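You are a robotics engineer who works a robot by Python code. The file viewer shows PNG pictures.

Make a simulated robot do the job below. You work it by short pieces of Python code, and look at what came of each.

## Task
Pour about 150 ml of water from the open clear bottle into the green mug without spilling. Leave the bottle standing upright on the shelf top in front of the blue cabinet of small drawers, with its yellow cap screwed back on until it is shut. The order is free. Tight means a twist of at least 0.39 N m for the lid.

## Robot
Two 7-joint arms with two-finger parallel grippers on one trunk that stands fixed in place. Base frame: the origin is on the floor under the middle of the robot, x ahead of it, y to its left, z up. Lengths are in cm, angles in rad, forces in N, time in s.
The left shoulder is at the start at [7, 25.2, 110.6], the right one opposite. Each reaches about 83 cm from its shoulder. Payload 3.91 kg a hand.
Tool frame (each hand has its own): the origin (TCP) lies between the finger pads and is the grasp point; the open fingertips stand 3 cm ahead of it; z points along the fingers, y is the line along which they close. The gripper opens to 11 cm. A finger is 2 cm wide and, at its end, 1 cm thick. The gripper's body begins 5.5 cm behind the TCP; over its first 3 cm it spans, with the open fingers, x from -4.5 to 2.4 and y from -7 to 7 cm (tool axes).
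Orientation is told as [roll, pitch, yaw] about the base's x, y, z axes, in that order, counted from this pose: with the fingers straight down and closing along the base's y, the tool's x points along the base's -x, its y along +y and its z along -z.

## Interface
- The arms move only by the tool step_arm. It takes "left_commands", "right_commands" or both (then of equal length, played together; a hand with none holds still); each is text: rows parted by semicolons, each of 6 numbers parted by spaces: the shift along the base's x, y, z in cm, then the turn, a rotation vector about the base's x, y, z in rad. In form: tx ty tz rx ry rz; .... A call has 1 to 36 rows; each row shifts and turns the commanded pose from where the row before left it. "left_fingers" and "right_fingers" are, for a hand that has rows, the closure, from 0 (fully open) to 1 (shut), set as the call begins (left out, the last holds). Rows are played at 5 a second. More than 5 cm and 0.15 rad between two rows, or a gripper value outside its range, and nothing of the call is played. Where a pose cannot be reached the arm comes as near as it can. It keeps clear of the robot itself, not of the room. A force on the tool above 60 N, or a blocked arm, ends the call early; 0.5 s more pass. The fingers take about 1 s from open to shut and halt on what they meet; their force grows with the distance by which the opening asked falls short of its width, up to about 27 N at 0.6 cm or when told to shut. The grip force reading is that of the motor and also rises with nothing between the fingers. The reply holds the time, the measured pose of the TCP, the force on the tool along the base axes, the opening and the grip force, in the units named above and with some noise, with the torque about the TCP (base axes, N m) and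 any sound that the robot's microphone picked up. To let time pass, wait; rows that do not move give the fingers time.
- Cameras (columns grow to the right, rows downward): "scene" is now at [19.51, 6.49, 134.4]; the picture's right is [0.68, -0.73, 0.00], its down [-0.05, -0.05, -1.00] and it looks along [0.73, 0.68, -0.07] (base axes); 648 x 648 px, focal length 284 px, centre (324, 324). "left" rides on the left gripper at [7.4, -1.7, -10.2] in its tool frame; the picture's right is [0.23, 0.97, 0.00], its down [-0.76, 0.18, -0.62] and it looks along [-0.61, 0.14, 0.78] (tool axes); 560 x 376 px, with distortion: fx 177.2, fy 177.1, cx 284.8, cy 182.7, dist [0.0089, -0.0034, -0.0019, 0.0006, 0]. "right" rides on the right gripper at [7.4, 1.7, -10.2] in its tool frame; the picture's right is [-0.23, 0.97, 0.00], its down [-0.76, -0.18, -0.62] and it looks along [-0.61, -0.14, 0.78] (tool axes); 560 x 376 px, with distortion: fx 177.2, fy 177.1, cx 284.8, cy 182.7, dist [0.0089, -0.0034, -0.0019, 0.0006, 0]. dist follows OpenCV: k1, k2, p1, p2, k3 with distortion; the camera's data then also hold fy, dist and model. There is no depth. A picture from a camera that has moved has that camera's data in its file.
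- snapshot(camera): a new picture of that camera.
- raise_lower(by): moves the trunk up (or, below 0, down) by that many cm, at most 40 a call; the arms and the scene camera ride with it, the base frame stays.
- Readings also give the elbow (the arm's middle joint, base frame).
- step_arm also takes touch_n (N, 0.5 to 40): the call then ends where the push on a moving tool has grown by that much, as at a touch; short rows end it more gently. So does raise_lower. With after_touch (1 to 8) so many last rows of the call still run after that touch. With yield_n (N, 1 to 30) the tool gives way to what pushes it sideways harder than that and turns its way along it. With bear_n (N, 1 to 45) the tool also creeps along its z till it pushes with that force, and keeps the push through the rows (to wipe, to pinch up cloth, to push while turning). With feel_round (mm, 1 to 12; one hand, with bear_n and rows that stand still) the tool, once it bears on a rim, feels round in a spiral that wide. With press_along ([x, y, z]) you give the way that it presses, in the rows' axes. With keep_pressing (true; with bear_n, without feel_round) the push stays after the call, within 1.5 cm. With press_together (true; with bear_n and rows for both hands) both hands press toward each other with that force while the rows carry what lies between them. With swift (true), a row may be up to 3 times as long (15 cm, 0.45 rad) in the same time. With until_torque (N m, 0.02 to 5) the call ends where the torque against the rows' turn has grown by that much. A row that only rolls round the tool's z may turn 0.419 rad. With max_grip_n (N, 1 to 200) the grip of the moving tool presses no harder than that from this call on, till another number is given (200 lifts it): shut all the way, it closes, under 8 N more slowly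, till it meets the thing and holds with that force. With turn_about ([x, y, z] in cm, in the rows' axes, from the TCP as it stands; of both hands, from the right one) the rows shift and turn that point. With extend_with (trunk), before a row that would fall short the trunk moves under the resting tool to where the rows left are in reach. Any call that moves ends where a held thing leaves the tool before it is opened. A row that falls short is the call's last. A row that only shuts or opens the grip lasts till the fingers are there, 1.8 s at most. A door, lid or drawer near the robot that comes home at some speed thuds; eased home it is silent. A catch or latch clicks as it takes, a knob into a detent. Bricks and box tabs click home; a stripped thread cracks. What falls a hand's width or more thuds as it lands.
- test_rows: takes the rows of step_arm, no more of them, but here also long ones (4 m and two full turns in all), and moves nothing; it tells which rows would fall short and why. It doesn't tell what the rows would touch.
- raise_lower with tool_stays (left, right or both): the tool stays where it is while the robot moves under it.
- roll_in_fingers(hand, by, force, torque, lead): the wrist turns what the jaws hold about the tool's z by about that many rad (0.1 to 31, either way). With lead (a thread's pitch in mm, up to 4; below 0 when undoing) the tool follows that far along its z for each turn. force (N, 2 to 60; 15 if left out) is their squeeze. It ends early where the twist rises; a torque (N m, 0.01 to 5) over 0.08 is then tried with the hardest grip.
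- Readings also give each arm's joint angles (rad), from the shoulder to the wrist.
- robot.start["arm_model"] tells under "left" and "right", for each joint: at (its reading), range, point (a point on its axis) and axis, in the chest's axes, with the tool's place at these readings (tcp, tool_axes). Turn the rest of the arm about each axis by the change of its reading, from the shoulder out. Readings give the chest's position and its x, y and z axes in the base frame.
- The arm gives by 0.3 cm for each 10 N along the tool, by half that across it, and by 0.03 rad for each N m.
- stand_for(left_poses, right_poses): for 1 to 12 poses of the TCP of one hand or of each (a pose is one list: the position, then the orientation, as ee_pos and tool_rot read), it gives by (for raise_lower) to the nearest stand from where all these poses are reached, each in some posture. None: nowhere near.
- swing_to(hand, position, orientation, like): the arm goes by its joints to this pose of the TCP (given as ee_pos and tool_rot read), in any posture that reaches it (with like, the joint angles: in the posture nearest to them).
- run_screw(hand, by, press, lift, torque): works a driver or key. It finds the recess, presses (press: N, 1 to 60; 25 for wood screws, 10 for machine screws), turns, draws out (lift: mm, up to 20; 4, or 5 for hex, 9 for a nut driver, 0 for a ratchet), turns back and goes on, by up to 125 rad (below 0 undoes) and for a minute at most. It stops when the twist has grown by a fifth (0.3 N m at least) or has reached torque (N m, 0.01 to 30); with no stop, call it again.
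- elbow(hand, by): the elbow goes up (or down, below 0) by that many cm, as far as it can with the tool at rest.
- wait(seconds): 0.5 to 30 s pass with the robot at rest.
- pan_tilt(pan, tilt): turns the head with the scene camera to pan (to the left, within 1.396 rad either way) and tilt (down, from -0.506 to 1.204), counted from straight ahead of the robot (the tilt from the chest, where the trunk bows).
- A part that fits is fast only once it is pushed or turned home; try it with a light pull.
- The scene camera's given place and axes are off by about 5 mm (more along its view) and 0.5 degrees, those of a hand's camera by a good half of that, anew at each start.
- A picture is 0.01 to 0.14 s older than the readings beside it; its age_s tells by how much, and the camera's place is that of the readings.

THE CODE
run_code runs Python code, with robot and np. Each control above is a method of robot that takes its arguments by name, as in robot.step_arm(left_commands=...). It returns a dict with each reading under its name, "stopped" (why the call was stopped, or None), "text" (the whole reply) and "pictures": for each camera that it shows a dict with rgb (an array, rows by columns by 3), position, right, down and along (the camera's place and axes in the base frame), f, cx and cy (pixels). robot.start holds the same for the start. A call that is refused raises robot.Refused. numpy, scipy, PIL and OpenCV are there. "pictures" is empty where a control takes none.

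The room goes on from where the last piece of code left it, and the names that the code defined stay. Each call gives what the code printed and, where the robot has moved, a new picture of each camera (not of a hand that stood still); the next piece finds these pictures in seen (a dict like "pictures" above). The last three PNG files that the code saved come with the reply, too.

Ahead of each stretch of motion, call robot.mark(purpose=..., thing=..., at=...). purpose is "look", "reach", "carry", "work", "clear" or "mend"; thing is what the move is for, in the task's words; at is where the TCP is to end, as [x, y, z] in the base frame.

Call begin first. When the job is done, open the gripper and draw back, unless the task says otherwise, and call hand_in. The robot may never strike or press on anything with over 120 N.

Request:
begin()

```text
The code runs in /workdir/runs/start0.
time: 0.0
left_ee_pos: [38.72, 40.98, 116.38]
left_tool_rot: [-0.001, 0.0, -0.001]
left_contact_force: [-0.6, -0.5, -0.7]
left_ft_torque: [0.0, 0.04, 0.03]
left_grip_width: 11.01
left_gripper_force: 0.1
left_joint angles: [0.41, 2.091, 0.513, 1.854, 2.189, -1.754, 0.506]
left_elbow: [11.34, 53.21, 127.94]
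right_ee_pos: [36.35, 3.2, 129.06]
right_tool_rot: [-0.001, -0.001, 0.001]
right_contact_force: [-0.6, -0.4, -0.1]
right_ft_torque: [-0.01, -0.01, 0.01]
right_grip_width: 11.0
right_gripper_force: 0.0
right_joint angles: [2.806, 0.033, -1.292, 1.25, 2.231, -2.011, 1.475]
right_elbow: [31.23, -23.22, 133.5]
trunk travel left (down, up): [-37.0, 14.4]
chest position: [5.33, 0.05, 111.53]
chest axes: [[0.8719, 0.0, -0.4898], [0.0, 1.0, 0.0], [0.4898, 0.0, 0.8719]]
head pan, tilt: [0.75, 0.07]
at 0 s; pictures: scene, right, left
```

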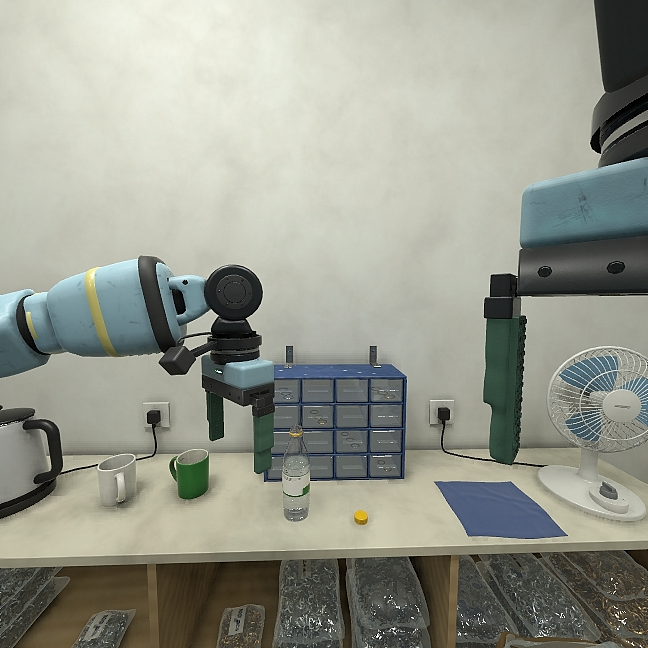

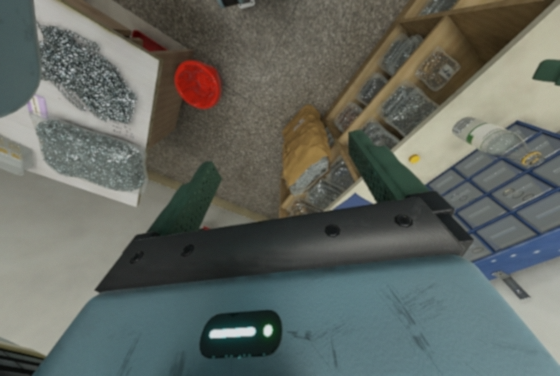

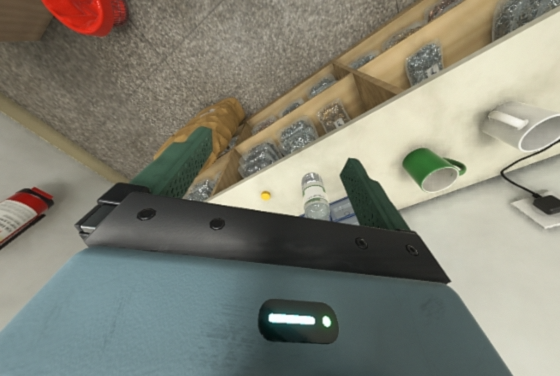

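```python
import json
from PIL import Image
s=robot.start
print(s.keys())
for k,v in s.items():
    if k!='pictures': print(k, v)
for c,p in s['pictures'].items():
    print(c,{k:v for k,v in p.items() if k!='rgb'})
im=Image.fromarray(s['pictures']['scene']['rgb'])
im.crop((140,380,420,560)).resize((1400,900),Image.LANCZOS).save('a.png')
im=Image.fromarray(s['pictures']['left']['rgb'])
im.crop((230,100,510,260)).resize((1400,800),Image.LANCZOS).save('b.png')
im=Image.fromarray(s['pictures']['right']['rgb'])
im.crop((380,70,560,220)).resize((1080,900),Image.LANCZOS).save('c.png')
print([m for m in dir(robot) if not m.startswith('_')])
```

```text
dict_keys(['stopped', 'text', 'time', 'left_ee_pos', 'left_tool_rot', 'left_contact_force', 'left_ft_torque', 'left_grip_width', 'left_gripper_force', 'left_joint angles', 'left_elbow', 'right_ee_pos', 'right_tool_rot', 'right_contact_force', 'right_ft_torque', 'right_grip_width', 'right_gripper_force', 'right_joint angles', 'right_elbow', 'trunk travel left (down, up)', 'chest position', 'chest axes', 'head pan, tilt', 'pictures', 'arm_model'])
stopped None
text time: 0.0
left_ee_pos: [38.72, 40.98, 116.38]
left_tool_rot: [-0.001, 0.0, -0.001]
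left_contact_force: [-0.6, -0.5, -0.7]
left_ft_torque: [0.0, 0.04, 0.03]
left_grip_width: 11.01
left_gripper_force: 0.1
left_joint angles: [0.41, 2.091, 0.513, 1.854, 2.189, -1.754, 0.506]
left_elbow: [11.34, 53.21, 127.94]
right_ee_pos: [36.35, 3.2, 129.06]
right_tool_rot: [-0.001, -0.001, 0.001]
right_contact_force: [-0.6, -0.4, -0.1]
right_ft_torque: [-0.01, -0.01, 0.01]
right_grip_width: 11.0
right_gripper_force: 0.0
right_joint angles: [2.806, 0.033, -1.292, 1.25, 2.231, -2.011, 1.475]
right_elbow: [31.23, -23.22, 133.5]
trunk travel left (down, up): [-37.0, 14.4]
chest position: [5.33, 0.05, 111.53]
chest axes: [[0.8719, 0.0, -0.4898], [0.0, 1.0, 0.0], [0.4898, 0.0, 0.8719]]
head pan, tilt: [0.75, 0.07]
time 0.0
left_ee_pos [38.72, 40.98, 116.38]
left_tool_rot [-0.001, 0.0, -0.001]
left_contact_force [-0.6, -0.5, -0.7]
left_ft_torque [0.0, 0.04, 0.03]
left_grip_width 11.01
left_gripper_force 0.1
left_joint angles [0.41, 2.091, 0.513, 1.854, 2.189, -1.754, 0.506]
left_elbow [11.34, 53.21, 127.94]
right_ee_pos [36.35, 3.2, 129.06]
right_tool_rot [-0.001, -0.001, 0.001]
right_contact_force [-0.6, -0.4, -0.1]
right_ft_torque [-0.01, -0.01, 0.01]
right_grip_width 11.0
right_gripper_force 0.0
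right_joint angles [2.806, 0.033, -1.292, 1.25, 2.231, -2.011, 1.475]
right_elbow [31.23, -23.22, 133.5]
trunk travel left (down, up) [-37.0, 14.4]
chest position [5.33, 0.05, 111.53]
chest axes [[0.8719, 0.0, -0.4898], [0.0, 1.0, 0.0], [0.4898, 0.0, 0.8719]]
head pan, tilt [0.75, 0.07]
arm_model {'left': {'at': [0.40928, 2.09178, 0.51313, 1.85389, 2.18794, -1.75458, 0.50667], 'range': [[-1.15192, 2.96706], [-0.40143, 2.56563], [-2.56563, 2.56563], [0.03491, 2.51327], [-2.86234, 2.86234], [-2.00713, 2.00713], [-3.00197, 3.00197]], 'point': [[2.0, 18.2, 0.0], [2.0, 25.2, 0.0], [0.02, 33.86, 4.56], [-2.7, 53.33, 17.41], [3.74, 50.94, 25.05], [17.53, 40.98, 37.17], [20.22, 40.97, 32.38]], 'axis': [[0.0, -1.0, 0.0], [0.9174, 0.0, 0.398], [0.1981, -0.8673, -0.4566], [0.7511, 0.4336, -0.4978], [-0.66, 0.4769, -0.5804], [-0.423, -0.8745, -0.2375], [-0.4897, 0.0001, 0.8719]], 'slides': [False, False, False, False, False, False, False], 'tcp': [26.83, 40.97, 20.61], 'tool_axes': [[-0.8719, -0.0002, -0.4897], [-0.0001, 1.0, -0.0002], [0.4897, -0.0001, -0.8719]]}, 'right': {'at': [2.80597, 0.03386, -1.29207, 1.24966, 2.23123, -2.0101, 1.47411], 'range': [[-1.15192, 2.96706], [-0.40143, 2.56563], [-2.56563, 2.56563], [0.03491, 2.51327], [-2.86234, 2.86234], [-2.00713, 2.00713], [-3.00197, 3.00197]], 'point': [[2.0, -18.2, 0.0], [2.0, -25.2, 0.0], [5.29, -25.54, 9.42], [12.21, -23.44, 31.77], [12.08, -15.59, 38.4], [9.31, 3.23, 47.03], [12.0, 3.23, 42.23]], 'axis': [[0.0, -1.0, 0.0], [0.9442, 0.0, -0.3293], [0.3291, -0.0339, 0.9437], [-0.9108, -0.275, 0.3078], [-0.1325, 0.901, 0.413], [0.8675, -0.0961, 0.488], [0.4903, -0.0004, -0.8716]], 'slides': [False, False, False, False, False, False, False], 'tcp': [18.62, 3.22, 30.47], 'tool_axes': [[-0.8716, -0.0004, -0.4903], [-0.0002, 1.0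, -0.0005], [0.4903, -0.0004, -0.8716]]}}
scene {'position': array([ 19.51,   6.49, 134.4 ]), 'right': array([ 0.6821, -0.7313,  0.    ]), 'down': array([-0.0516, -0.0482, -0.9975]), 'along': array([ 0.7294,  0.6804, -0.0706]), 'f': 283.5, 'cx': 324.0, 'cy': 324.0, 'age_s': 0.131}
right {'position': array([ 29.18,   4.99, 139.27]), 'right': array([ 2.267e-01,  9.739e-01, -3.000e-04]), 'down': array([ 0.7609, -0.1768,  0.6243]), 'along': array([ 0.608 , -0.1417, -0.7811]), 'f': 177.2, 'cx': 284.8, 'cy': 182.7, 'fy': 177.1, 'dist': array([ 0.0089, -0.0034, -0.0019,  0.0006,  0.    ]), 'model': 'radial', 'age_s': 0.118}
left {'position': array([ 31.41,  39.28, 126.57]), 'right': array([-2.265e-01,  9.740e-01,  5.000e-04]), 'down': array([0.763 , 0.1771, 0.6217]), 'along': array([ 0.6054,  0.1412, -0.7832]), 'f': 177.2, 'cx': 284.8, 'cy': 182.7, 'fy': 177.1, 'dist': array([ 0.0089, -0.0034, -0.0019,  0.0006,  0.    ]), 'model': 'radial', 'age_s': 0.132}
['Refused', 'start']
at 0 s; pictures: a.png, b.png, c.png
```

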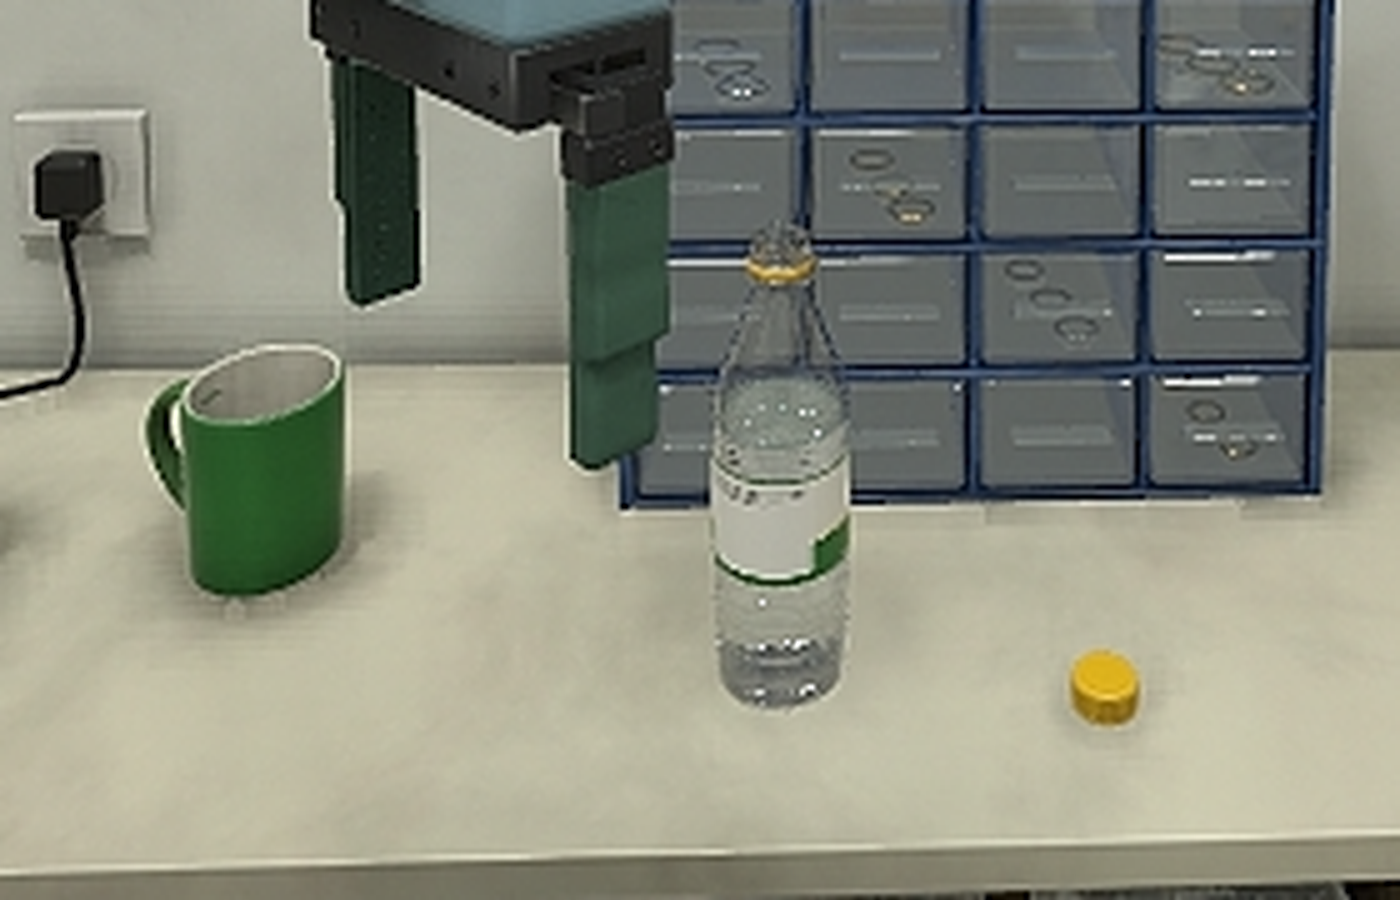

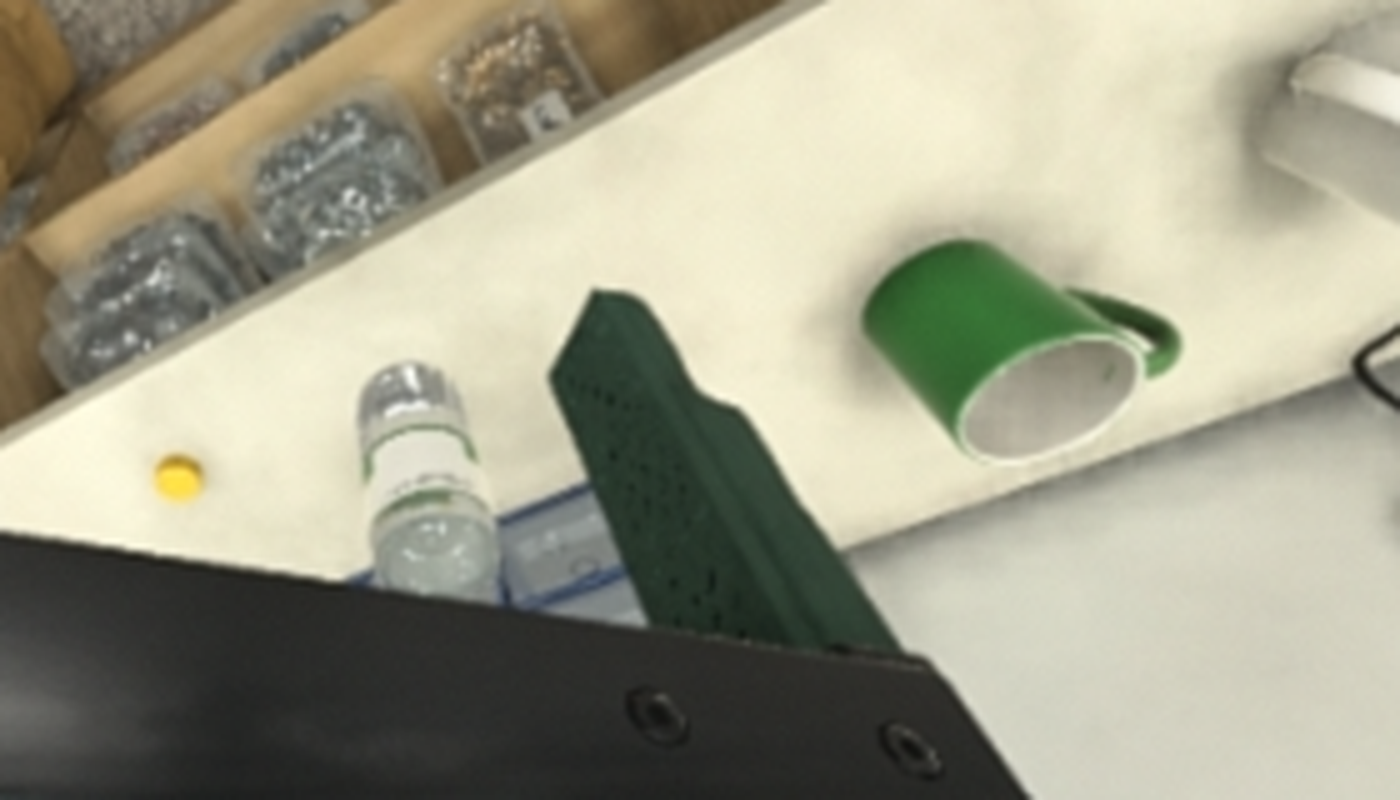

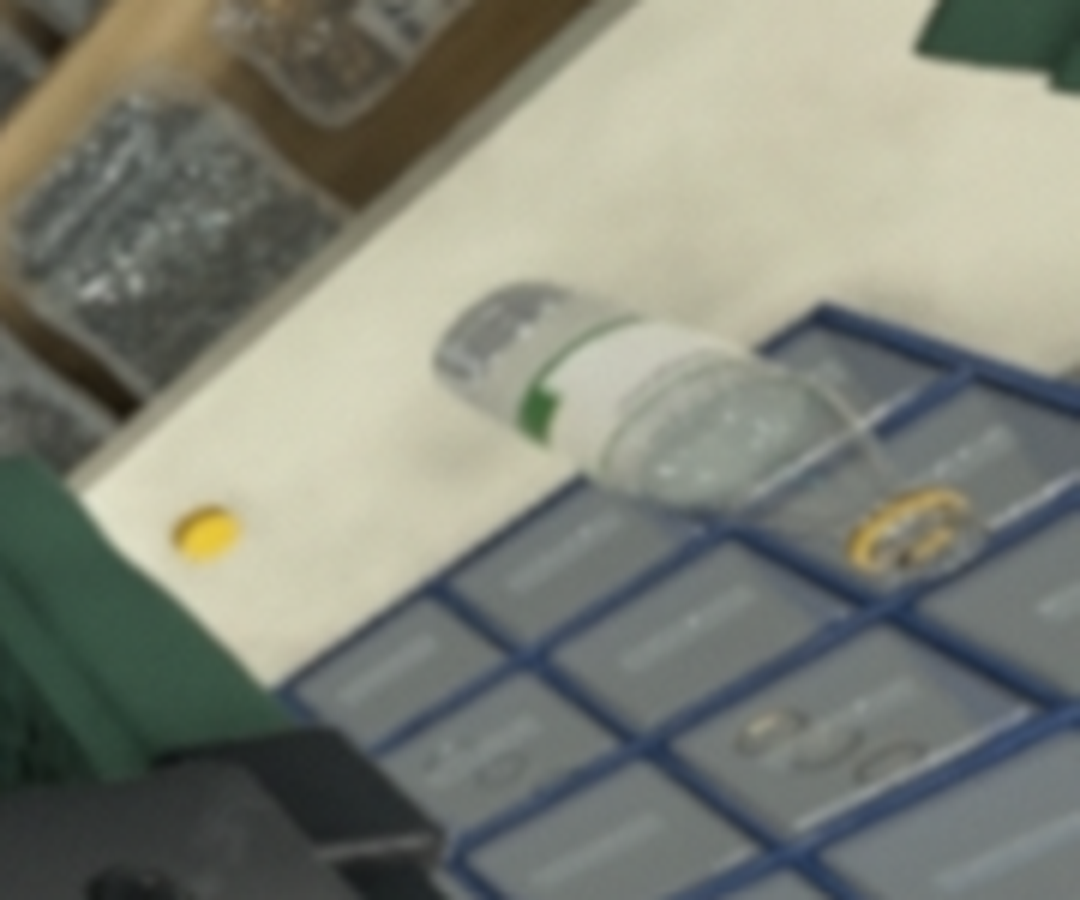

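```python
import cv2
from scipy.spatial.transform import Rotation as Rot
from scipy.optimize import least_squares
np.set_printoptions(precision=3,suppress=True,linewidth=150)
def ray(p,u,v):
    f=p['f'];fy=p.get('fy',f)
    if 'dist' in p:
        K=np.array([[f,0,p['cx']],[0,fy,p['cy']],[0,0,1]])
        x,y=cv2.undistortPoints(np.array([[[u,v]]],float),K,np.array(p['dist'])).ravel()
    else: x,y=(u-p['cx'])/f,(v-p['cy'])/fy
    d=x*np.array(p['right'])+y*np.array(p['down'])+np.array(p['along'])
    return np.array(p['position'],float),d/np.linalg.norm(d)
def proj(p,X):
    X=np.atleast_2d(X)-np.array(p['position'])
    z=X@p['along'];x=X@p['right']/z;y=X@p['down']/z
    f=p['f'];fy=p.get('fy',f)
    if 'dist' in p:
        k1,k2,p1,p2,k3=p['dist'];r2=x*x+y*y
        k=1+k1*r2+k2*r2**2+k3*r2**3
        x,y=x*k+2*p1*x*y+p2*(r2+2*x*x),y*k+p1*(r2+2*y*y)+2*p2*x*y
    return np.c_[x*f+p['cx'],y*fy+p['cy']]
def tri(obs):
    A=np.zeros((3,3));b=np.zeros(3);rs=[ray(*o) for o in obs]
    for o,d in rs:
        M=np.eye(3)-np.outer(d,d);A+=M;b+=M@o
    X=np.linalg.solve(A,b)
    return X,[np.linalg.norm(np.cross(X-o,d)).round(2) for o,d in rs]
def onz(p,u,v,z):
    o,d=ray(p,u,v);return o+d*(z-o[2])/d[2]
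P0=robot.start['pictures'];S,L,Rr=P0['scene'],P0['left'],P0['right']
print('cap',tri([(S,361,517.6),(L,265.8,195.6),(Rr,414.5,159.2)]))
print('ring',tri([(S,140+781/5,380+268/5),(Rr,380+910/6,70+532/6)]))
print('mug rim',tri([(S,140+264/5,380+385/5),(L,230+1050/5,100+398/5)]))
print('cab corner',tri([(S,140+622/5,380+508/5),(Rr,380+822/6,70+303/6)]))
def crop(p,box,k,name,pts=None):
    im=Image.fromarray(p['rgb'] if isinstance(p,dict) else p).crop(box)
    im=im.resize((im.width*k,im.height*k),Image.BICUBIC)
    a=np.array(im)
    if pts is not None:
        for u,v in pts:
            if np.isfinite(u) and np.isfinite(v) and abs(u)<5000 and abs(v)<5000: cv2.circle(a,(int((u-box[0])*k),int((v-box[1])*k)),1,(255,0,0),-1)
    Image.fromarray(a).save(name)
ims=[robot.snapshot(camera='scene')['pictures']['scene'] for i in range(12)]
avg=np.mean([i['rgb'] for i in ims],0).round().astype(np.uint8)
S0=dict(ims[0]);S0['rgb']=avg
crop(S0,(265,418,335,528),10,'a.png')
crop(S0,(160,440,225,505),14,'b.png')
crop(S0,(0,324,648,648),2,'c.png')
```

```text
cap (array([70.806, 42.209, 85.036]), [np.float64(0.44), np.float64(0.61), np.float64(0.62)])
ring (array([ 63.951,  57.097, 102.784]), [np.float64(0.12), np.float64(0.12)])
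mug rim (array([46.624, 76.502, 96.587]), [np.float64(0.24), np.float64(0.24)])
cab corner (array([65.634, 72.907, 82.55 ]), [np.float64(0.36), np.float64(0.36)])
at 0 s; pictures: a.png, b.png, c.png
```

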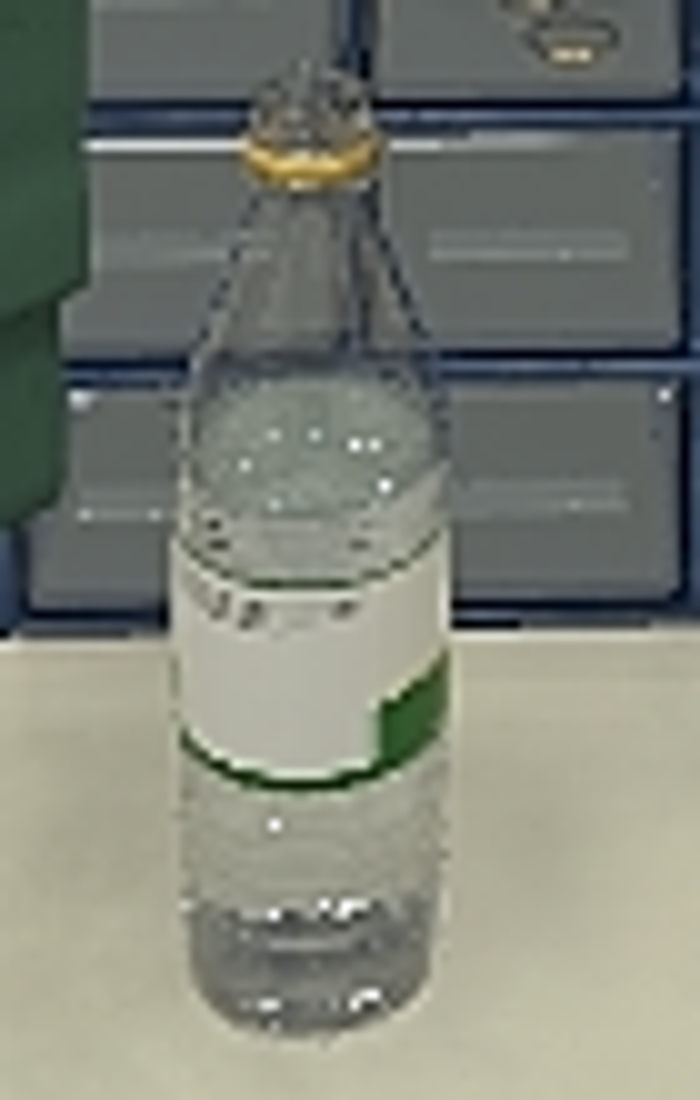

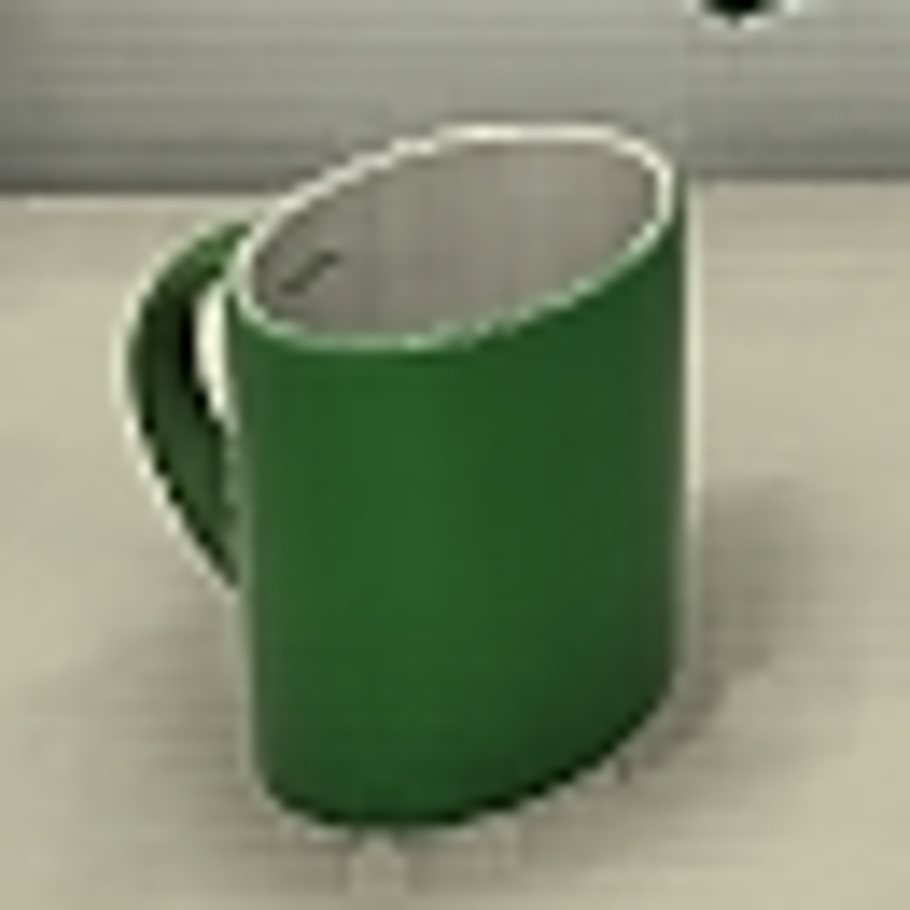

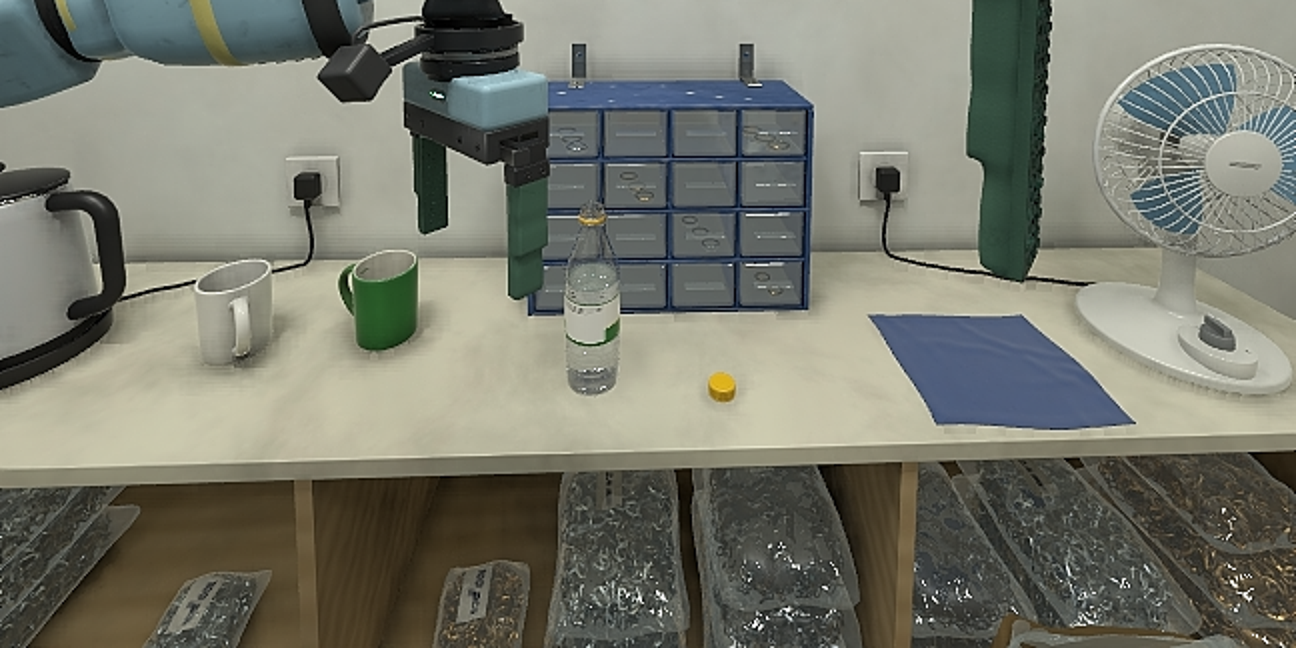

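```python
def snap(c,n=8):
    ims=[robot.snapshot(camera=c)['pictures'][c] for i in range(n)]
    p=dict(ims[-1]);p['rgb']=np.mean([i['rgb'] for i in ims],0).round().astype(np.uint8)
    for k in ['position','right','down','along']: p[k]=np.mean([i[k] for i in ims],0)
    return p
L0=snap('left');R0=snap('right')
print(robot.snapshot(camera='left')['text'])
crop(L0,(250,160,370,230),12,'a.png')
crop(L0,(390,135,480,205),14,'b.png')
crop(R0,(400,100,560,260),8,'c.png')
```

```text
taken
at 0 s; pictures: a.png, b.png, c.png
```

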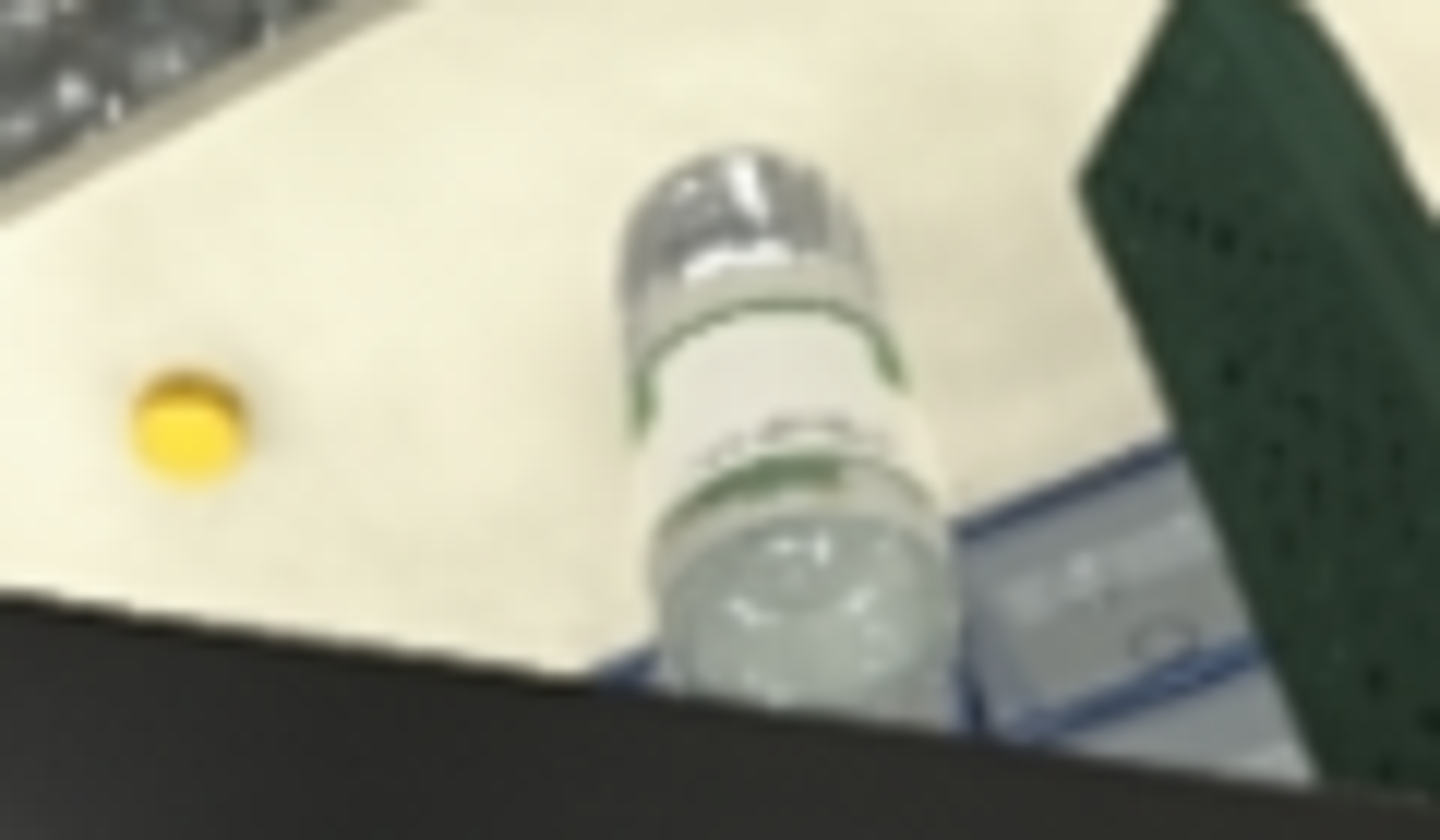

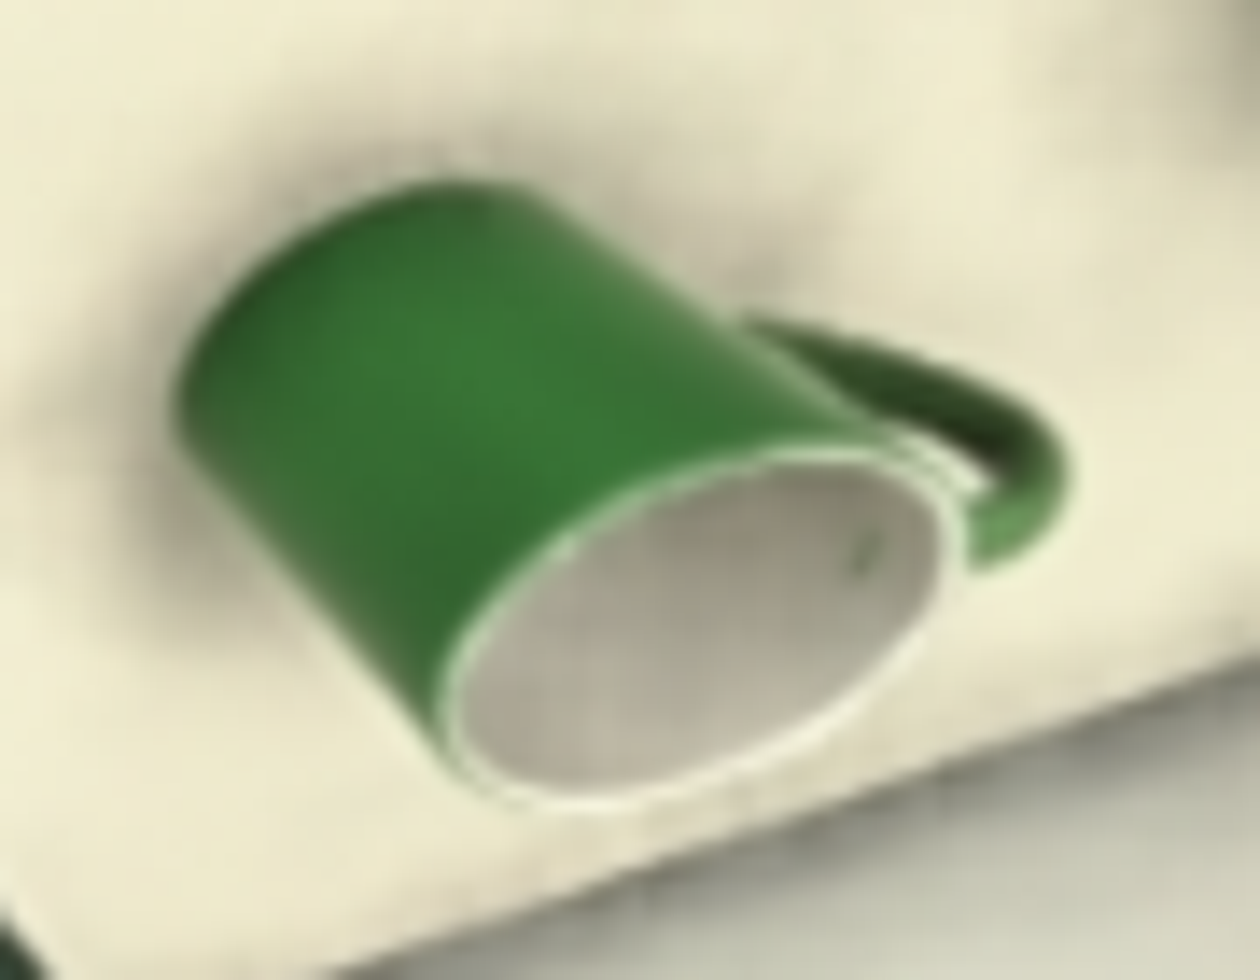

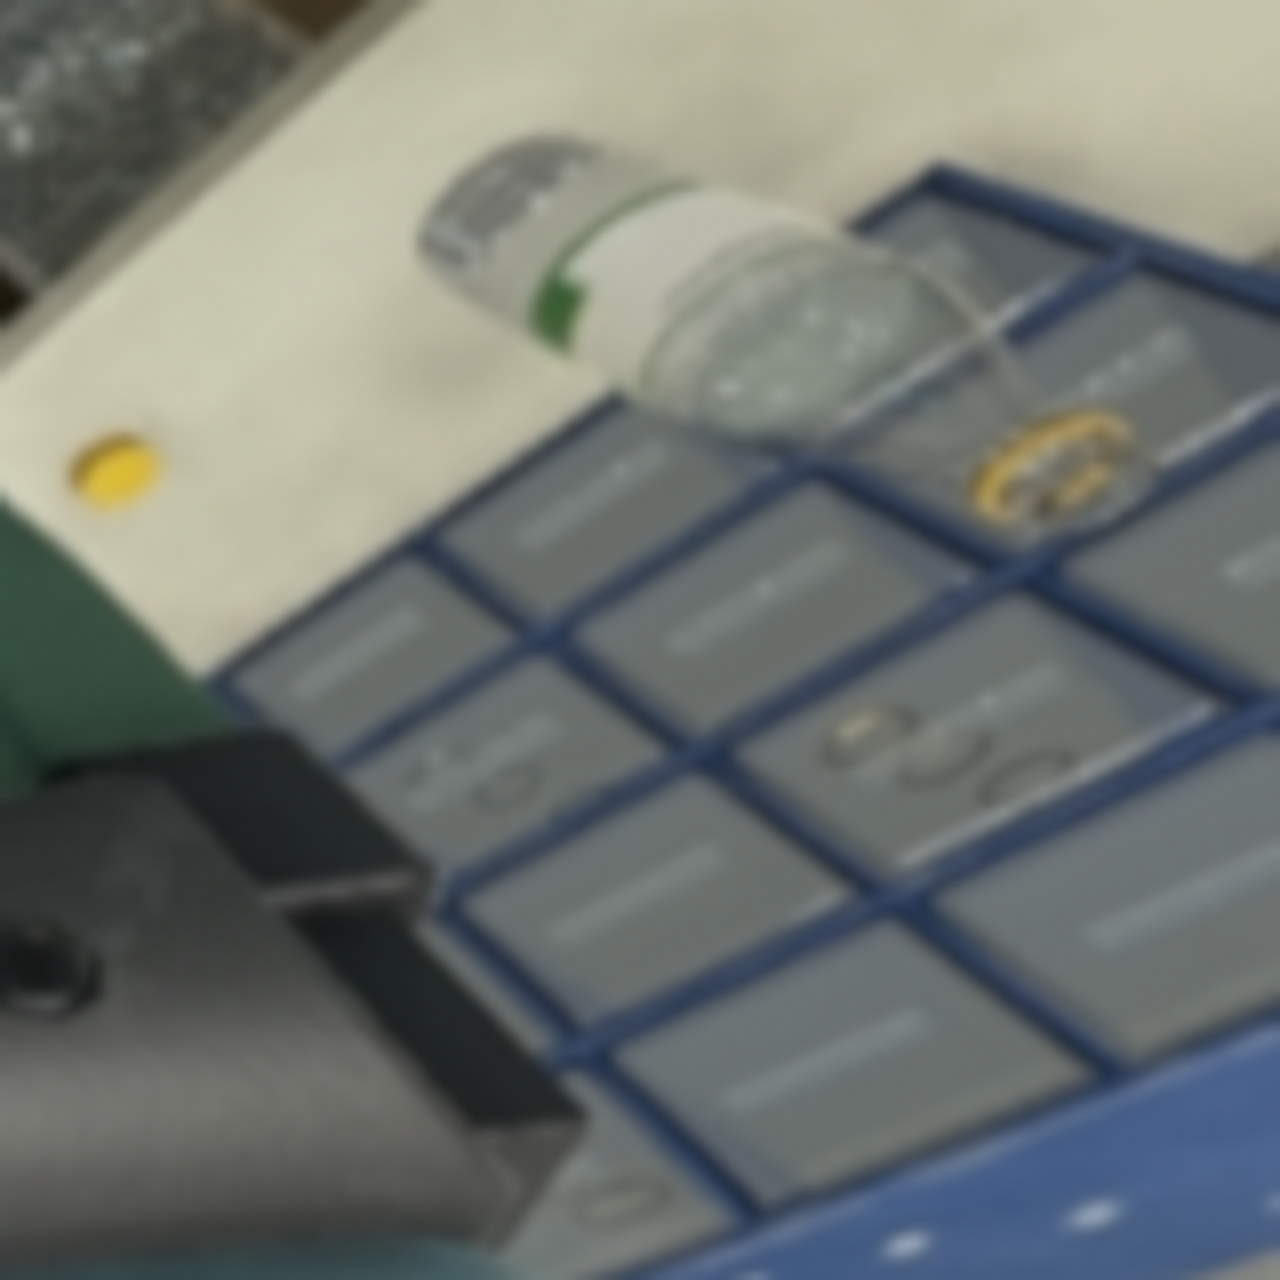

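```python
def px(o,k,l): return np.array(l,float)/k+np.array(o)
def adj(p,c):
    q=dict(p);M=np.array([p['right'],p['down'],p['along']]).T
    U,_,Vt=np.linalg.svd(M);M=U@Vt
    q['position']=np.array(p['position'])+M@c[:3]
    M2=M@Rot.from_rotvec(c[3:6]).as_matrix()
    q['right'],q['down'],q['along']=M2.T
    return q
TH=np.linspace(0,2*np.pi,181)
def circ(c,r,ax=(0,0,1),th=TH):
    ax=np.array(ax,float);ax/=np.linalg.norm(ax)
    u=np.cross(ax,[0.3,1,0.1]);u/=np.linalg.norm(u);v=np.cross(ax,u)
    return np.array(c)+r*(np.outer(np.cos(th),u)+np.outer(np.sin(th),v))
def cres(p,pts,c,r,ax=(0,0,1)):
    C=proj(p,circ(c,r,ax));A=C[:-1];D=C[1:]-A;out=[]
    for q in pts:
        t=np.clip(((q-A)*D).sum(1)/((D*D).sum(1)+1e-12),0,1);E=q-(A+D*t[:,None]);d=np.hypot(*E.T);i=d.argmin()
        out.append(d[i]*np.sign(D[i,0]*E[i,1]-D[i,1]*E[i,0]))
    return np.array(out)
CO=[ # cam name, pic, shape, pts
('scene',S0,'rim',px((160,440),14,[(238,285),(270,225),(350,170),(450,135),(550,130),(630,140),(672,190),(640,250),(560,305),(470,335),(380,347),(290,338)])),
('left',L0,'rim',px((390,135),14,[(447,710),(480,635),(570,545),(700,475),(820,452),(910,470),(955,540),(920,640),(830,715),(700,780),(590,805),(490,785)])),
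('scene',S0,'mbase',px((160,440),14,[(262,785),(300,818),(380,830),(470,818),(560,782),(630,738),(672,690)])),
('left',L0,'mbase',px((390,135),14,[(172,400),(200,325),(270,250),(360,200),(450,177),(520,182)])),
('scene',S0,'lab0',px((265,418),10,[(184,738),(215,765),(260,781),(310,785),(360,779),(410,757)])),
('left',L0,'lab0',px((250,160),12,[(645,375),(680,335),(730,308),(790,300),(840,310),(880,345)])),
('right',R0,'lab0',px((400,100),8,[(560,255),(595,222),(640,197),(685,184)])),
('scene',S0,'lab1',px((265,418),10,[(185,545),(230,573),(300,586),(370,574),(420,550),(443,525)])),
('left',L0,'lab1',px((250,160),12,[(660,530),(700,487),(760,460),(820,453),(880,465),(925,500)])),
('right',R0,'lab1',px((400,100),8,[(645,380),(665,335),(705,290),(760,260),(810,245)])),
('scene',S0,'ring',px((265,418),10,[(245,150),(270,168),(310,174),(350,168),(378,145)])),
('right',R0,'ring',px((400,100),8,[(985,500),(995,470),(1040,438),(1090,418),(1125,425)])),
('scene',S0,'bbase',px((265,418),10,[(195,985),(240,1025),(310,1038),(380,1020),(425,975)])),
('left',L0,'bbase',px((250,160),12,[(622,240),(660,180),(740,145),(800,160),(845,205)])),
('right',R0,'bbase',px((400,100),8,[(420,235),(450,185),(500,148),(550,136)])),
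]
gs=px((140,380),5,[(972,374),(973,246),(1148,245),(801,119),(975,118),(1150,116),(622,508)])
gr=px((400,100),8,[(538,640),(700,755),(445,900),(1262,712),(890,895),(578,1052),(940,162)])
PO=[('scene',S0,'cap',px((140,380),5,(1105,674))),('left',L0,'cap',px((250,160),12,(188,438))),('right',R0,'cap',px((400,100),8,(120,473)))]
for i in range(7): PO+=[('scene',S0,'g%d'%i,gs[i]),('right',R0,'g%d'%i,gr[i])]
V0=dict(zt=[84.],mug=[47,77],mh=[10.],mr=[4.],mrb=[4.],bot=[61,54],br=[3.2],l0=[6.],l1=[11.],rh=[20.],rr=[1.5],bbr=[3.],cap=[70,42,86],scene=[0]*6,left=[0]*6,right=[0]*6)
for i in range(7): V0['g%d'%i]=list(tri([(S0,*gs[i]),(R0,*gr[i])])[0])
def pack(V): return np.concatenate([np.array(v,float) for v in V.values()])
def unpack(x,V):
    o={};i=0
    for k,v in V.items(): o[k]=x[i:i+len(v)];i+=len(v)
    return o
def shapes(V):
    zt=V['zt'][0];m=V['mug'];b=V['bot']
    return dict(rim=([*m,zt+V['mh'][0]],V['mr'][0]),mbase=([*m,zt+0.15],V['mrb'][0]),lab0=([*b,zt+V['l0'][0]],V['br'][0]),lab1=([*b,zt+V['l1'][0]],V['br'][0]),ring=([*b,zt+V['rh'][0]],V['rr'][0]),bbase=([*b,zt+0.4],V['bbr'][0]))
def prior(V):
    return [V['scene']/np.array([.35,.35,.6,.006,.006,.006]),V['left']/np.array([.2,.2,.3,.004,.004,.004]),V['right']/np.array([.2,.2,.3,.004,.004,.004])]
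def res(x):
    V=unpack(x,V0);sh=shapes(V);r=prior(V)
    for c,p,s,pts in CO: r.append(cres(adj(p,V[c]),pts,*sh[s])/0.5)
    for c,p,s,pt in PO: r.append((proj(adj(p,V[c]),V[s])[0]-pt)/0.4)
    r.append([(V['cap'][2]-V['zt'][0]-1.5)/0.3,(V['g6'][2]-V['zt'][0])/0.2])
    return np.concatenate(r)
sol=least_squares(res,pack(V0));V=unpack(sol.x,V0);sd=unpack(np.sqrt(np.diag(np.linalg.inv(sol.jac.T@sol.jac))),V0)
print(sol.cost)
for k in V: print(k,V[k],sd[k])
Sa=adj(S0,V['scene']);zt=V['zt'][0]
for n,(u,v) in dict(edgeL=(0,558),edgeR=(640,541),wallL=(100,455),wallR=(430,449),cabR=(404,478),white=(118,497),cloth=(435,482),cloth2=(467,536),kettle=(55,490),fan=(540,475)).items(): print(n,onz(Sa,u,v,zt))
```

```text
530.2950866774248
zt [85.268] [0.584]
mug [46.149 74.   ] [0.324 0.704]
mh [13.124] [0.27]
mr [3.212] [0.056]
mrb [4.611] [0.319]
bot [61.314 54.18 ] [0.418 0.392]
br [3.152] [0.091]
l0 [6.681] [0.157]
l1 [11.325] [0.186]
rh [17.526] [0.563]
rr [4.057] [0.864]
bbr [2.696] [0.079]
cap [70.453 42.284 86.278] [0.53  0.316 0.587]
scene [-0.032 -0.769  0.503 -0.011  0.002  0.002] [0.267 0.253 0.336 0.003 0.003 0.003]
left [-0.172 -0.278  0.898 -0.024  0.005 -0.003] [0.195 0.172 0.251 0.003 0.003 0.003]
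right [ 0.074  0.043 -0.61   0.007  0.001  0.004] [0.188 0.176 0.242 0.003 0.003 0.003]
g0 [82.19  60.474 88.79 ] [1.368 1.243 1.144]
g1 [81.017 59.468 97.558] [1.256 1.156 0.897]
g2 [86.706 51.273 98.434] [1.482 1.066 0.942]
g3 [ 73.055  65.538 105.832] [0.957 1.138 0.653]
g4 [ 79.797  58.275 105.912] [1.176 1.098 0.702]
g5 [ 88.381  52.137 105.242] [1.556 1.127 0.815]
g6 [63.55  70.18  85.218] [0.494 0.619 0.619]
edgeL [14.55  88.169 85.268]
edgeR [104.949  -3.758  85.268]
wallL [ 35.123 120.501  85.268]
wallR [111.563  43.246  85.268]
cabR [91.093 42.24  85.268]
white [34.335 92.17  85.268]
cloth [95.259 35.12  85.268]
cloth2 [81.884 23.026 85.268]
kettle [ 23.631 107.71   85.268]
fan [118.833  14.26   85.268]
at 0 s; pictures: none, as the robot has not moved
```

```python
print(tri([(S0,*CO[0][3].mean(0)),(L0,*CO[1][3].mean(0))]))
V0.update(zt=[85.],mug=[47,77],mh=[11.],mr=[4.],mrb=[3.8],bot=[61.5,54.3],rh=[19.6],rr=[1.5])
for z in [85,90,94,96]: print(z,onz(S0,*CO[0][3].mean(0),z),onz(L0,*CO[1][3].mean(0),z),onz(S0,*CO[2][3][3],z),onz(L0,*CO[3][3][3],z))
sol=least_squares(res,pack(V0),x_scale='jac',loss='soft_l1');V=unpack(sol.x,V0);sd=unpack(np.sqrt(np.diag(np.linalg.inv(sol.jac.T@sol.jac))),V0)
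print(sol.cost)
for k in V: print(k,V[k],sd[k])
print(res(sol.x))
```

```text
(array([46.741, 76.761, 96.457]), [np.float64(0.22), np.float64(0.22)])
85 [55.235 97.906 85.   ] [52.289 91.107 85.   ] [47.219 77.753 85.   ] [45.134 77.363 85.   ]
90 [51.619 88.653 90.   ] [49.778 84.873 90.   ] [44.414 70.54  90.   ] [43.483 72.783 90.   ]
94 [48.726 81.251 94.   ] [47.769 79.886 94.   ] [42.17 64.77 94.  ] [42.163 69.118 94.   ]
96 [47.28 77.55 96.  ] [46.764 77.393 96.   ] [41.049 61.884 96.   ] [41.503 67.286 96.   ]
17.30105458256641
zt [83.85] [0.636]
mug [48.755 81.236] [0.383 0.769]
mh [9.394] [0.167]
mr [3.777] [0.065]
mrb [3.82] [0.144]
bot [61.922 54.648] [0.465 0.41 ]
br [3.159] [0.105]
l0 [6.596] [0.179]
l1 [11.4] [0.207]
rh [20.289] [0.272]
rr [1.579] [0.067]
bbr [2.885] [0.097]
cap [70.745 42.132 85.316] [0.594 0.328 0.641]
scene [ 0.091 -0.009 -0.292 -0.006  0.    -0.004] [0.277 0.266 0.413 0.005 0.004 0.003]
left [ 0.001  0.111  0.008 -0.006 -0.     0.001] [0.196 0.219 0.258 0.006 0.004 0.003]
right [ 0.005 -0.116  0.001  0.005  0.    -0.002] [0.191 0.22  0.24  0.004 0.003 0.004]
g0 [81.427 59.527 88.788] [1.37  1.226 1.142]
g1 [80.239 58.552 97.454] [1.237 1.121 0.888]
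g2 [85.99  50.453 98.287] [1.817 1.372 1.21 ]
g3 [ 72.658  64.943 105.33 ] [1.097 1.329 0.786]
g4 [ 78.944  57.326 105.742] [1.166 1.08  0.712]
g5 [ 86.832  50.862 105.455] [1.522 1.102 0.814]
g6 [63.977 70.656 83.835] [0.558 0.658 0.67 ]
[ 0.261 -0.026 -0.487 -1.019  0.055 -0.742  0.003  0.557  0.025 -1.459 -0.025  0.323  0.025 -0.578  0.004  1.185  0.102 -0.624 -0.288 -0.387  0.195
  0.593 -0.178  0.299 -0.162 -0.1    0.491  0.49   0.406  0.437  0.078 -0.681 -0.512 -0.001  0.032 -0.092 -0.302  0.488 -0.284 -0.183  0.387  0.279
 -0.339  0.077 -0.172 -0.204 -0.586 -0.406 -0.397 -0.041  0.357  0.626  0.453  0.402  0.202  0.392 -0.348 -0.743 -0.764 -0.239  0.215 -0.65  -0.254
  0.34   0.489  0.41  -0.99   0.815  0.9    0.49   0.157  0.516 -0.2   -0.052 -0.238  0.196  0.523 -0.317 -0.12   0.016  0.065 -0.064 -0.786  0.879
  0.042  0.574 -0.471 -1.167 -0.002  0.233  0.498  0.678  0.114 -0.996 -0.02  -0.458  0.066  0.32   0.665  0.128  0.054  0.268 -0.097 -0.035 -0.207
  0.833  0.099 -0.095 -0.078 -0.422 -0.438 -1.026  0.038  0.65  -0.265  0.206  1.088  0.498  0.29   0.266  0.348  0.044 -0.009 -0.009 -0.009 -0.001
 -1.348 -1.033 -3.271 -0.117  0.771  1.019  0.522  0.113  0.227  0.243  0.2    0.038 -0.155 -0.149 -0.162 -0.024 -0.391 -0.884 -0.638 -0.321 -0.114
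 -0.077]
at 0 s; pictures: none, as the robot has not moved
```

```python
Sa=adj(S0,V['scene']);zt=V['zt'][0]
nn=np.array([0.713,0.701,0]);tt=np.array([-0.701,0.713,0])
for n,(u,v) in dict(edgeL=(0,558),edgeR=(640,541),wallL=(100,455),wallR=(430,449),cabL=(264.4,481.6),cabR=(404,478),white=(118,497),cloth=(435,482),cloth2=(467,536),kettle=(55,490),fan=(540,475)).items():
    X=onz(Sa,u,v,zt);print(n,X,X@nn,X@tt)
RD=np.diag([-1.,1,-1])
def R_of(rpy): return Rot.from_euler('xyz',rpy).as_matrix()@RD
def rpy_of(R): return Rot.from_matrix(R@RD).as_euler('xyz')
def Rzx(z,x):
    z=np.array(z,float);z/=np.linalg.norm(z);x=np.array(x,float);x=x-z*(x@z);x/=np.linalg.norm(x)
    return np.c_[x,np.cross(z,x),z]
def side(az,pitch=0,up=1):
    return Rzx([np.cos(az)*np.cos(pitch),np.sin(az)*np.cos(pitch),-np.sin(pitch)],[0,0,up])
def pose(p,R): return [float(a) for a in list(p)+list(rpy_of(R))]
for name,kw in dict(
 rb=dict(right_poses=[pose([62,54.6,94],side(0.95,0.2))]),
 rb2=dict(right_poses=[pose([76,34,94],side(0.7,0.2))]),
 rb3=dict(right_poses=[pose([70,40,96],side(0.8,0.2))]),
 rcap=dict(right_poses=[[70.7,42.1,87,0,0,0.8]]),
 lcap=dict(left_poses=[[70.7,42.1,87,0,0,0.3]]),
 lcaptop=dict(left_poses=[[62,54.6,107,0,0,0.3]]),
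 lb=dict(left_poses=[pose([62,54.6,94],side(0.6,0.1))]),
 ).items():
    print(name,robot.stand_for(**kw)['text'])
```

```text
edgeL [14.107 88.383 83.85 ] 72.01449569234586 53.1283885869545
edgeR [107.147  -4.546  83.85 ] 73.2090638619233 -78.35198262348084
wallL [ 34.871 121.41   83.85 ] 109.97119881517486 62.1206703741813
wallR [113.807  43.76   83.85 ] 111.82056618173864 -48.57797529453326
cabL [63.9   70.472 83.85 ] 94.96193293175648 5.452705969387646
cabR [92.561 42.562 83.85 ] 95.8319028464364 -34.53827724298271
white [34.154 92.725 83.85 ] 89.35203301360269 42.17135171662739
cloth [96.907 35.304 83.85 ] 93.84245087044522 -42.76033254888332
cloth2 [83.121 22.843 83.85 ] 75.27817168249865 -41.98092071466682
kettle [ 23.246 108.267  83.85 ] 92.47000762611555 60.89911234366244
fan [121.532  14.016  83.85 ] 96.47739000842735 -75.20088052731637
rb by: None
rb2 by: None
rb3 by: None
rcap by: None
lcap by: None
lcaptop by: None
lb by: 0.0
at 0 s; pictures: scene
```

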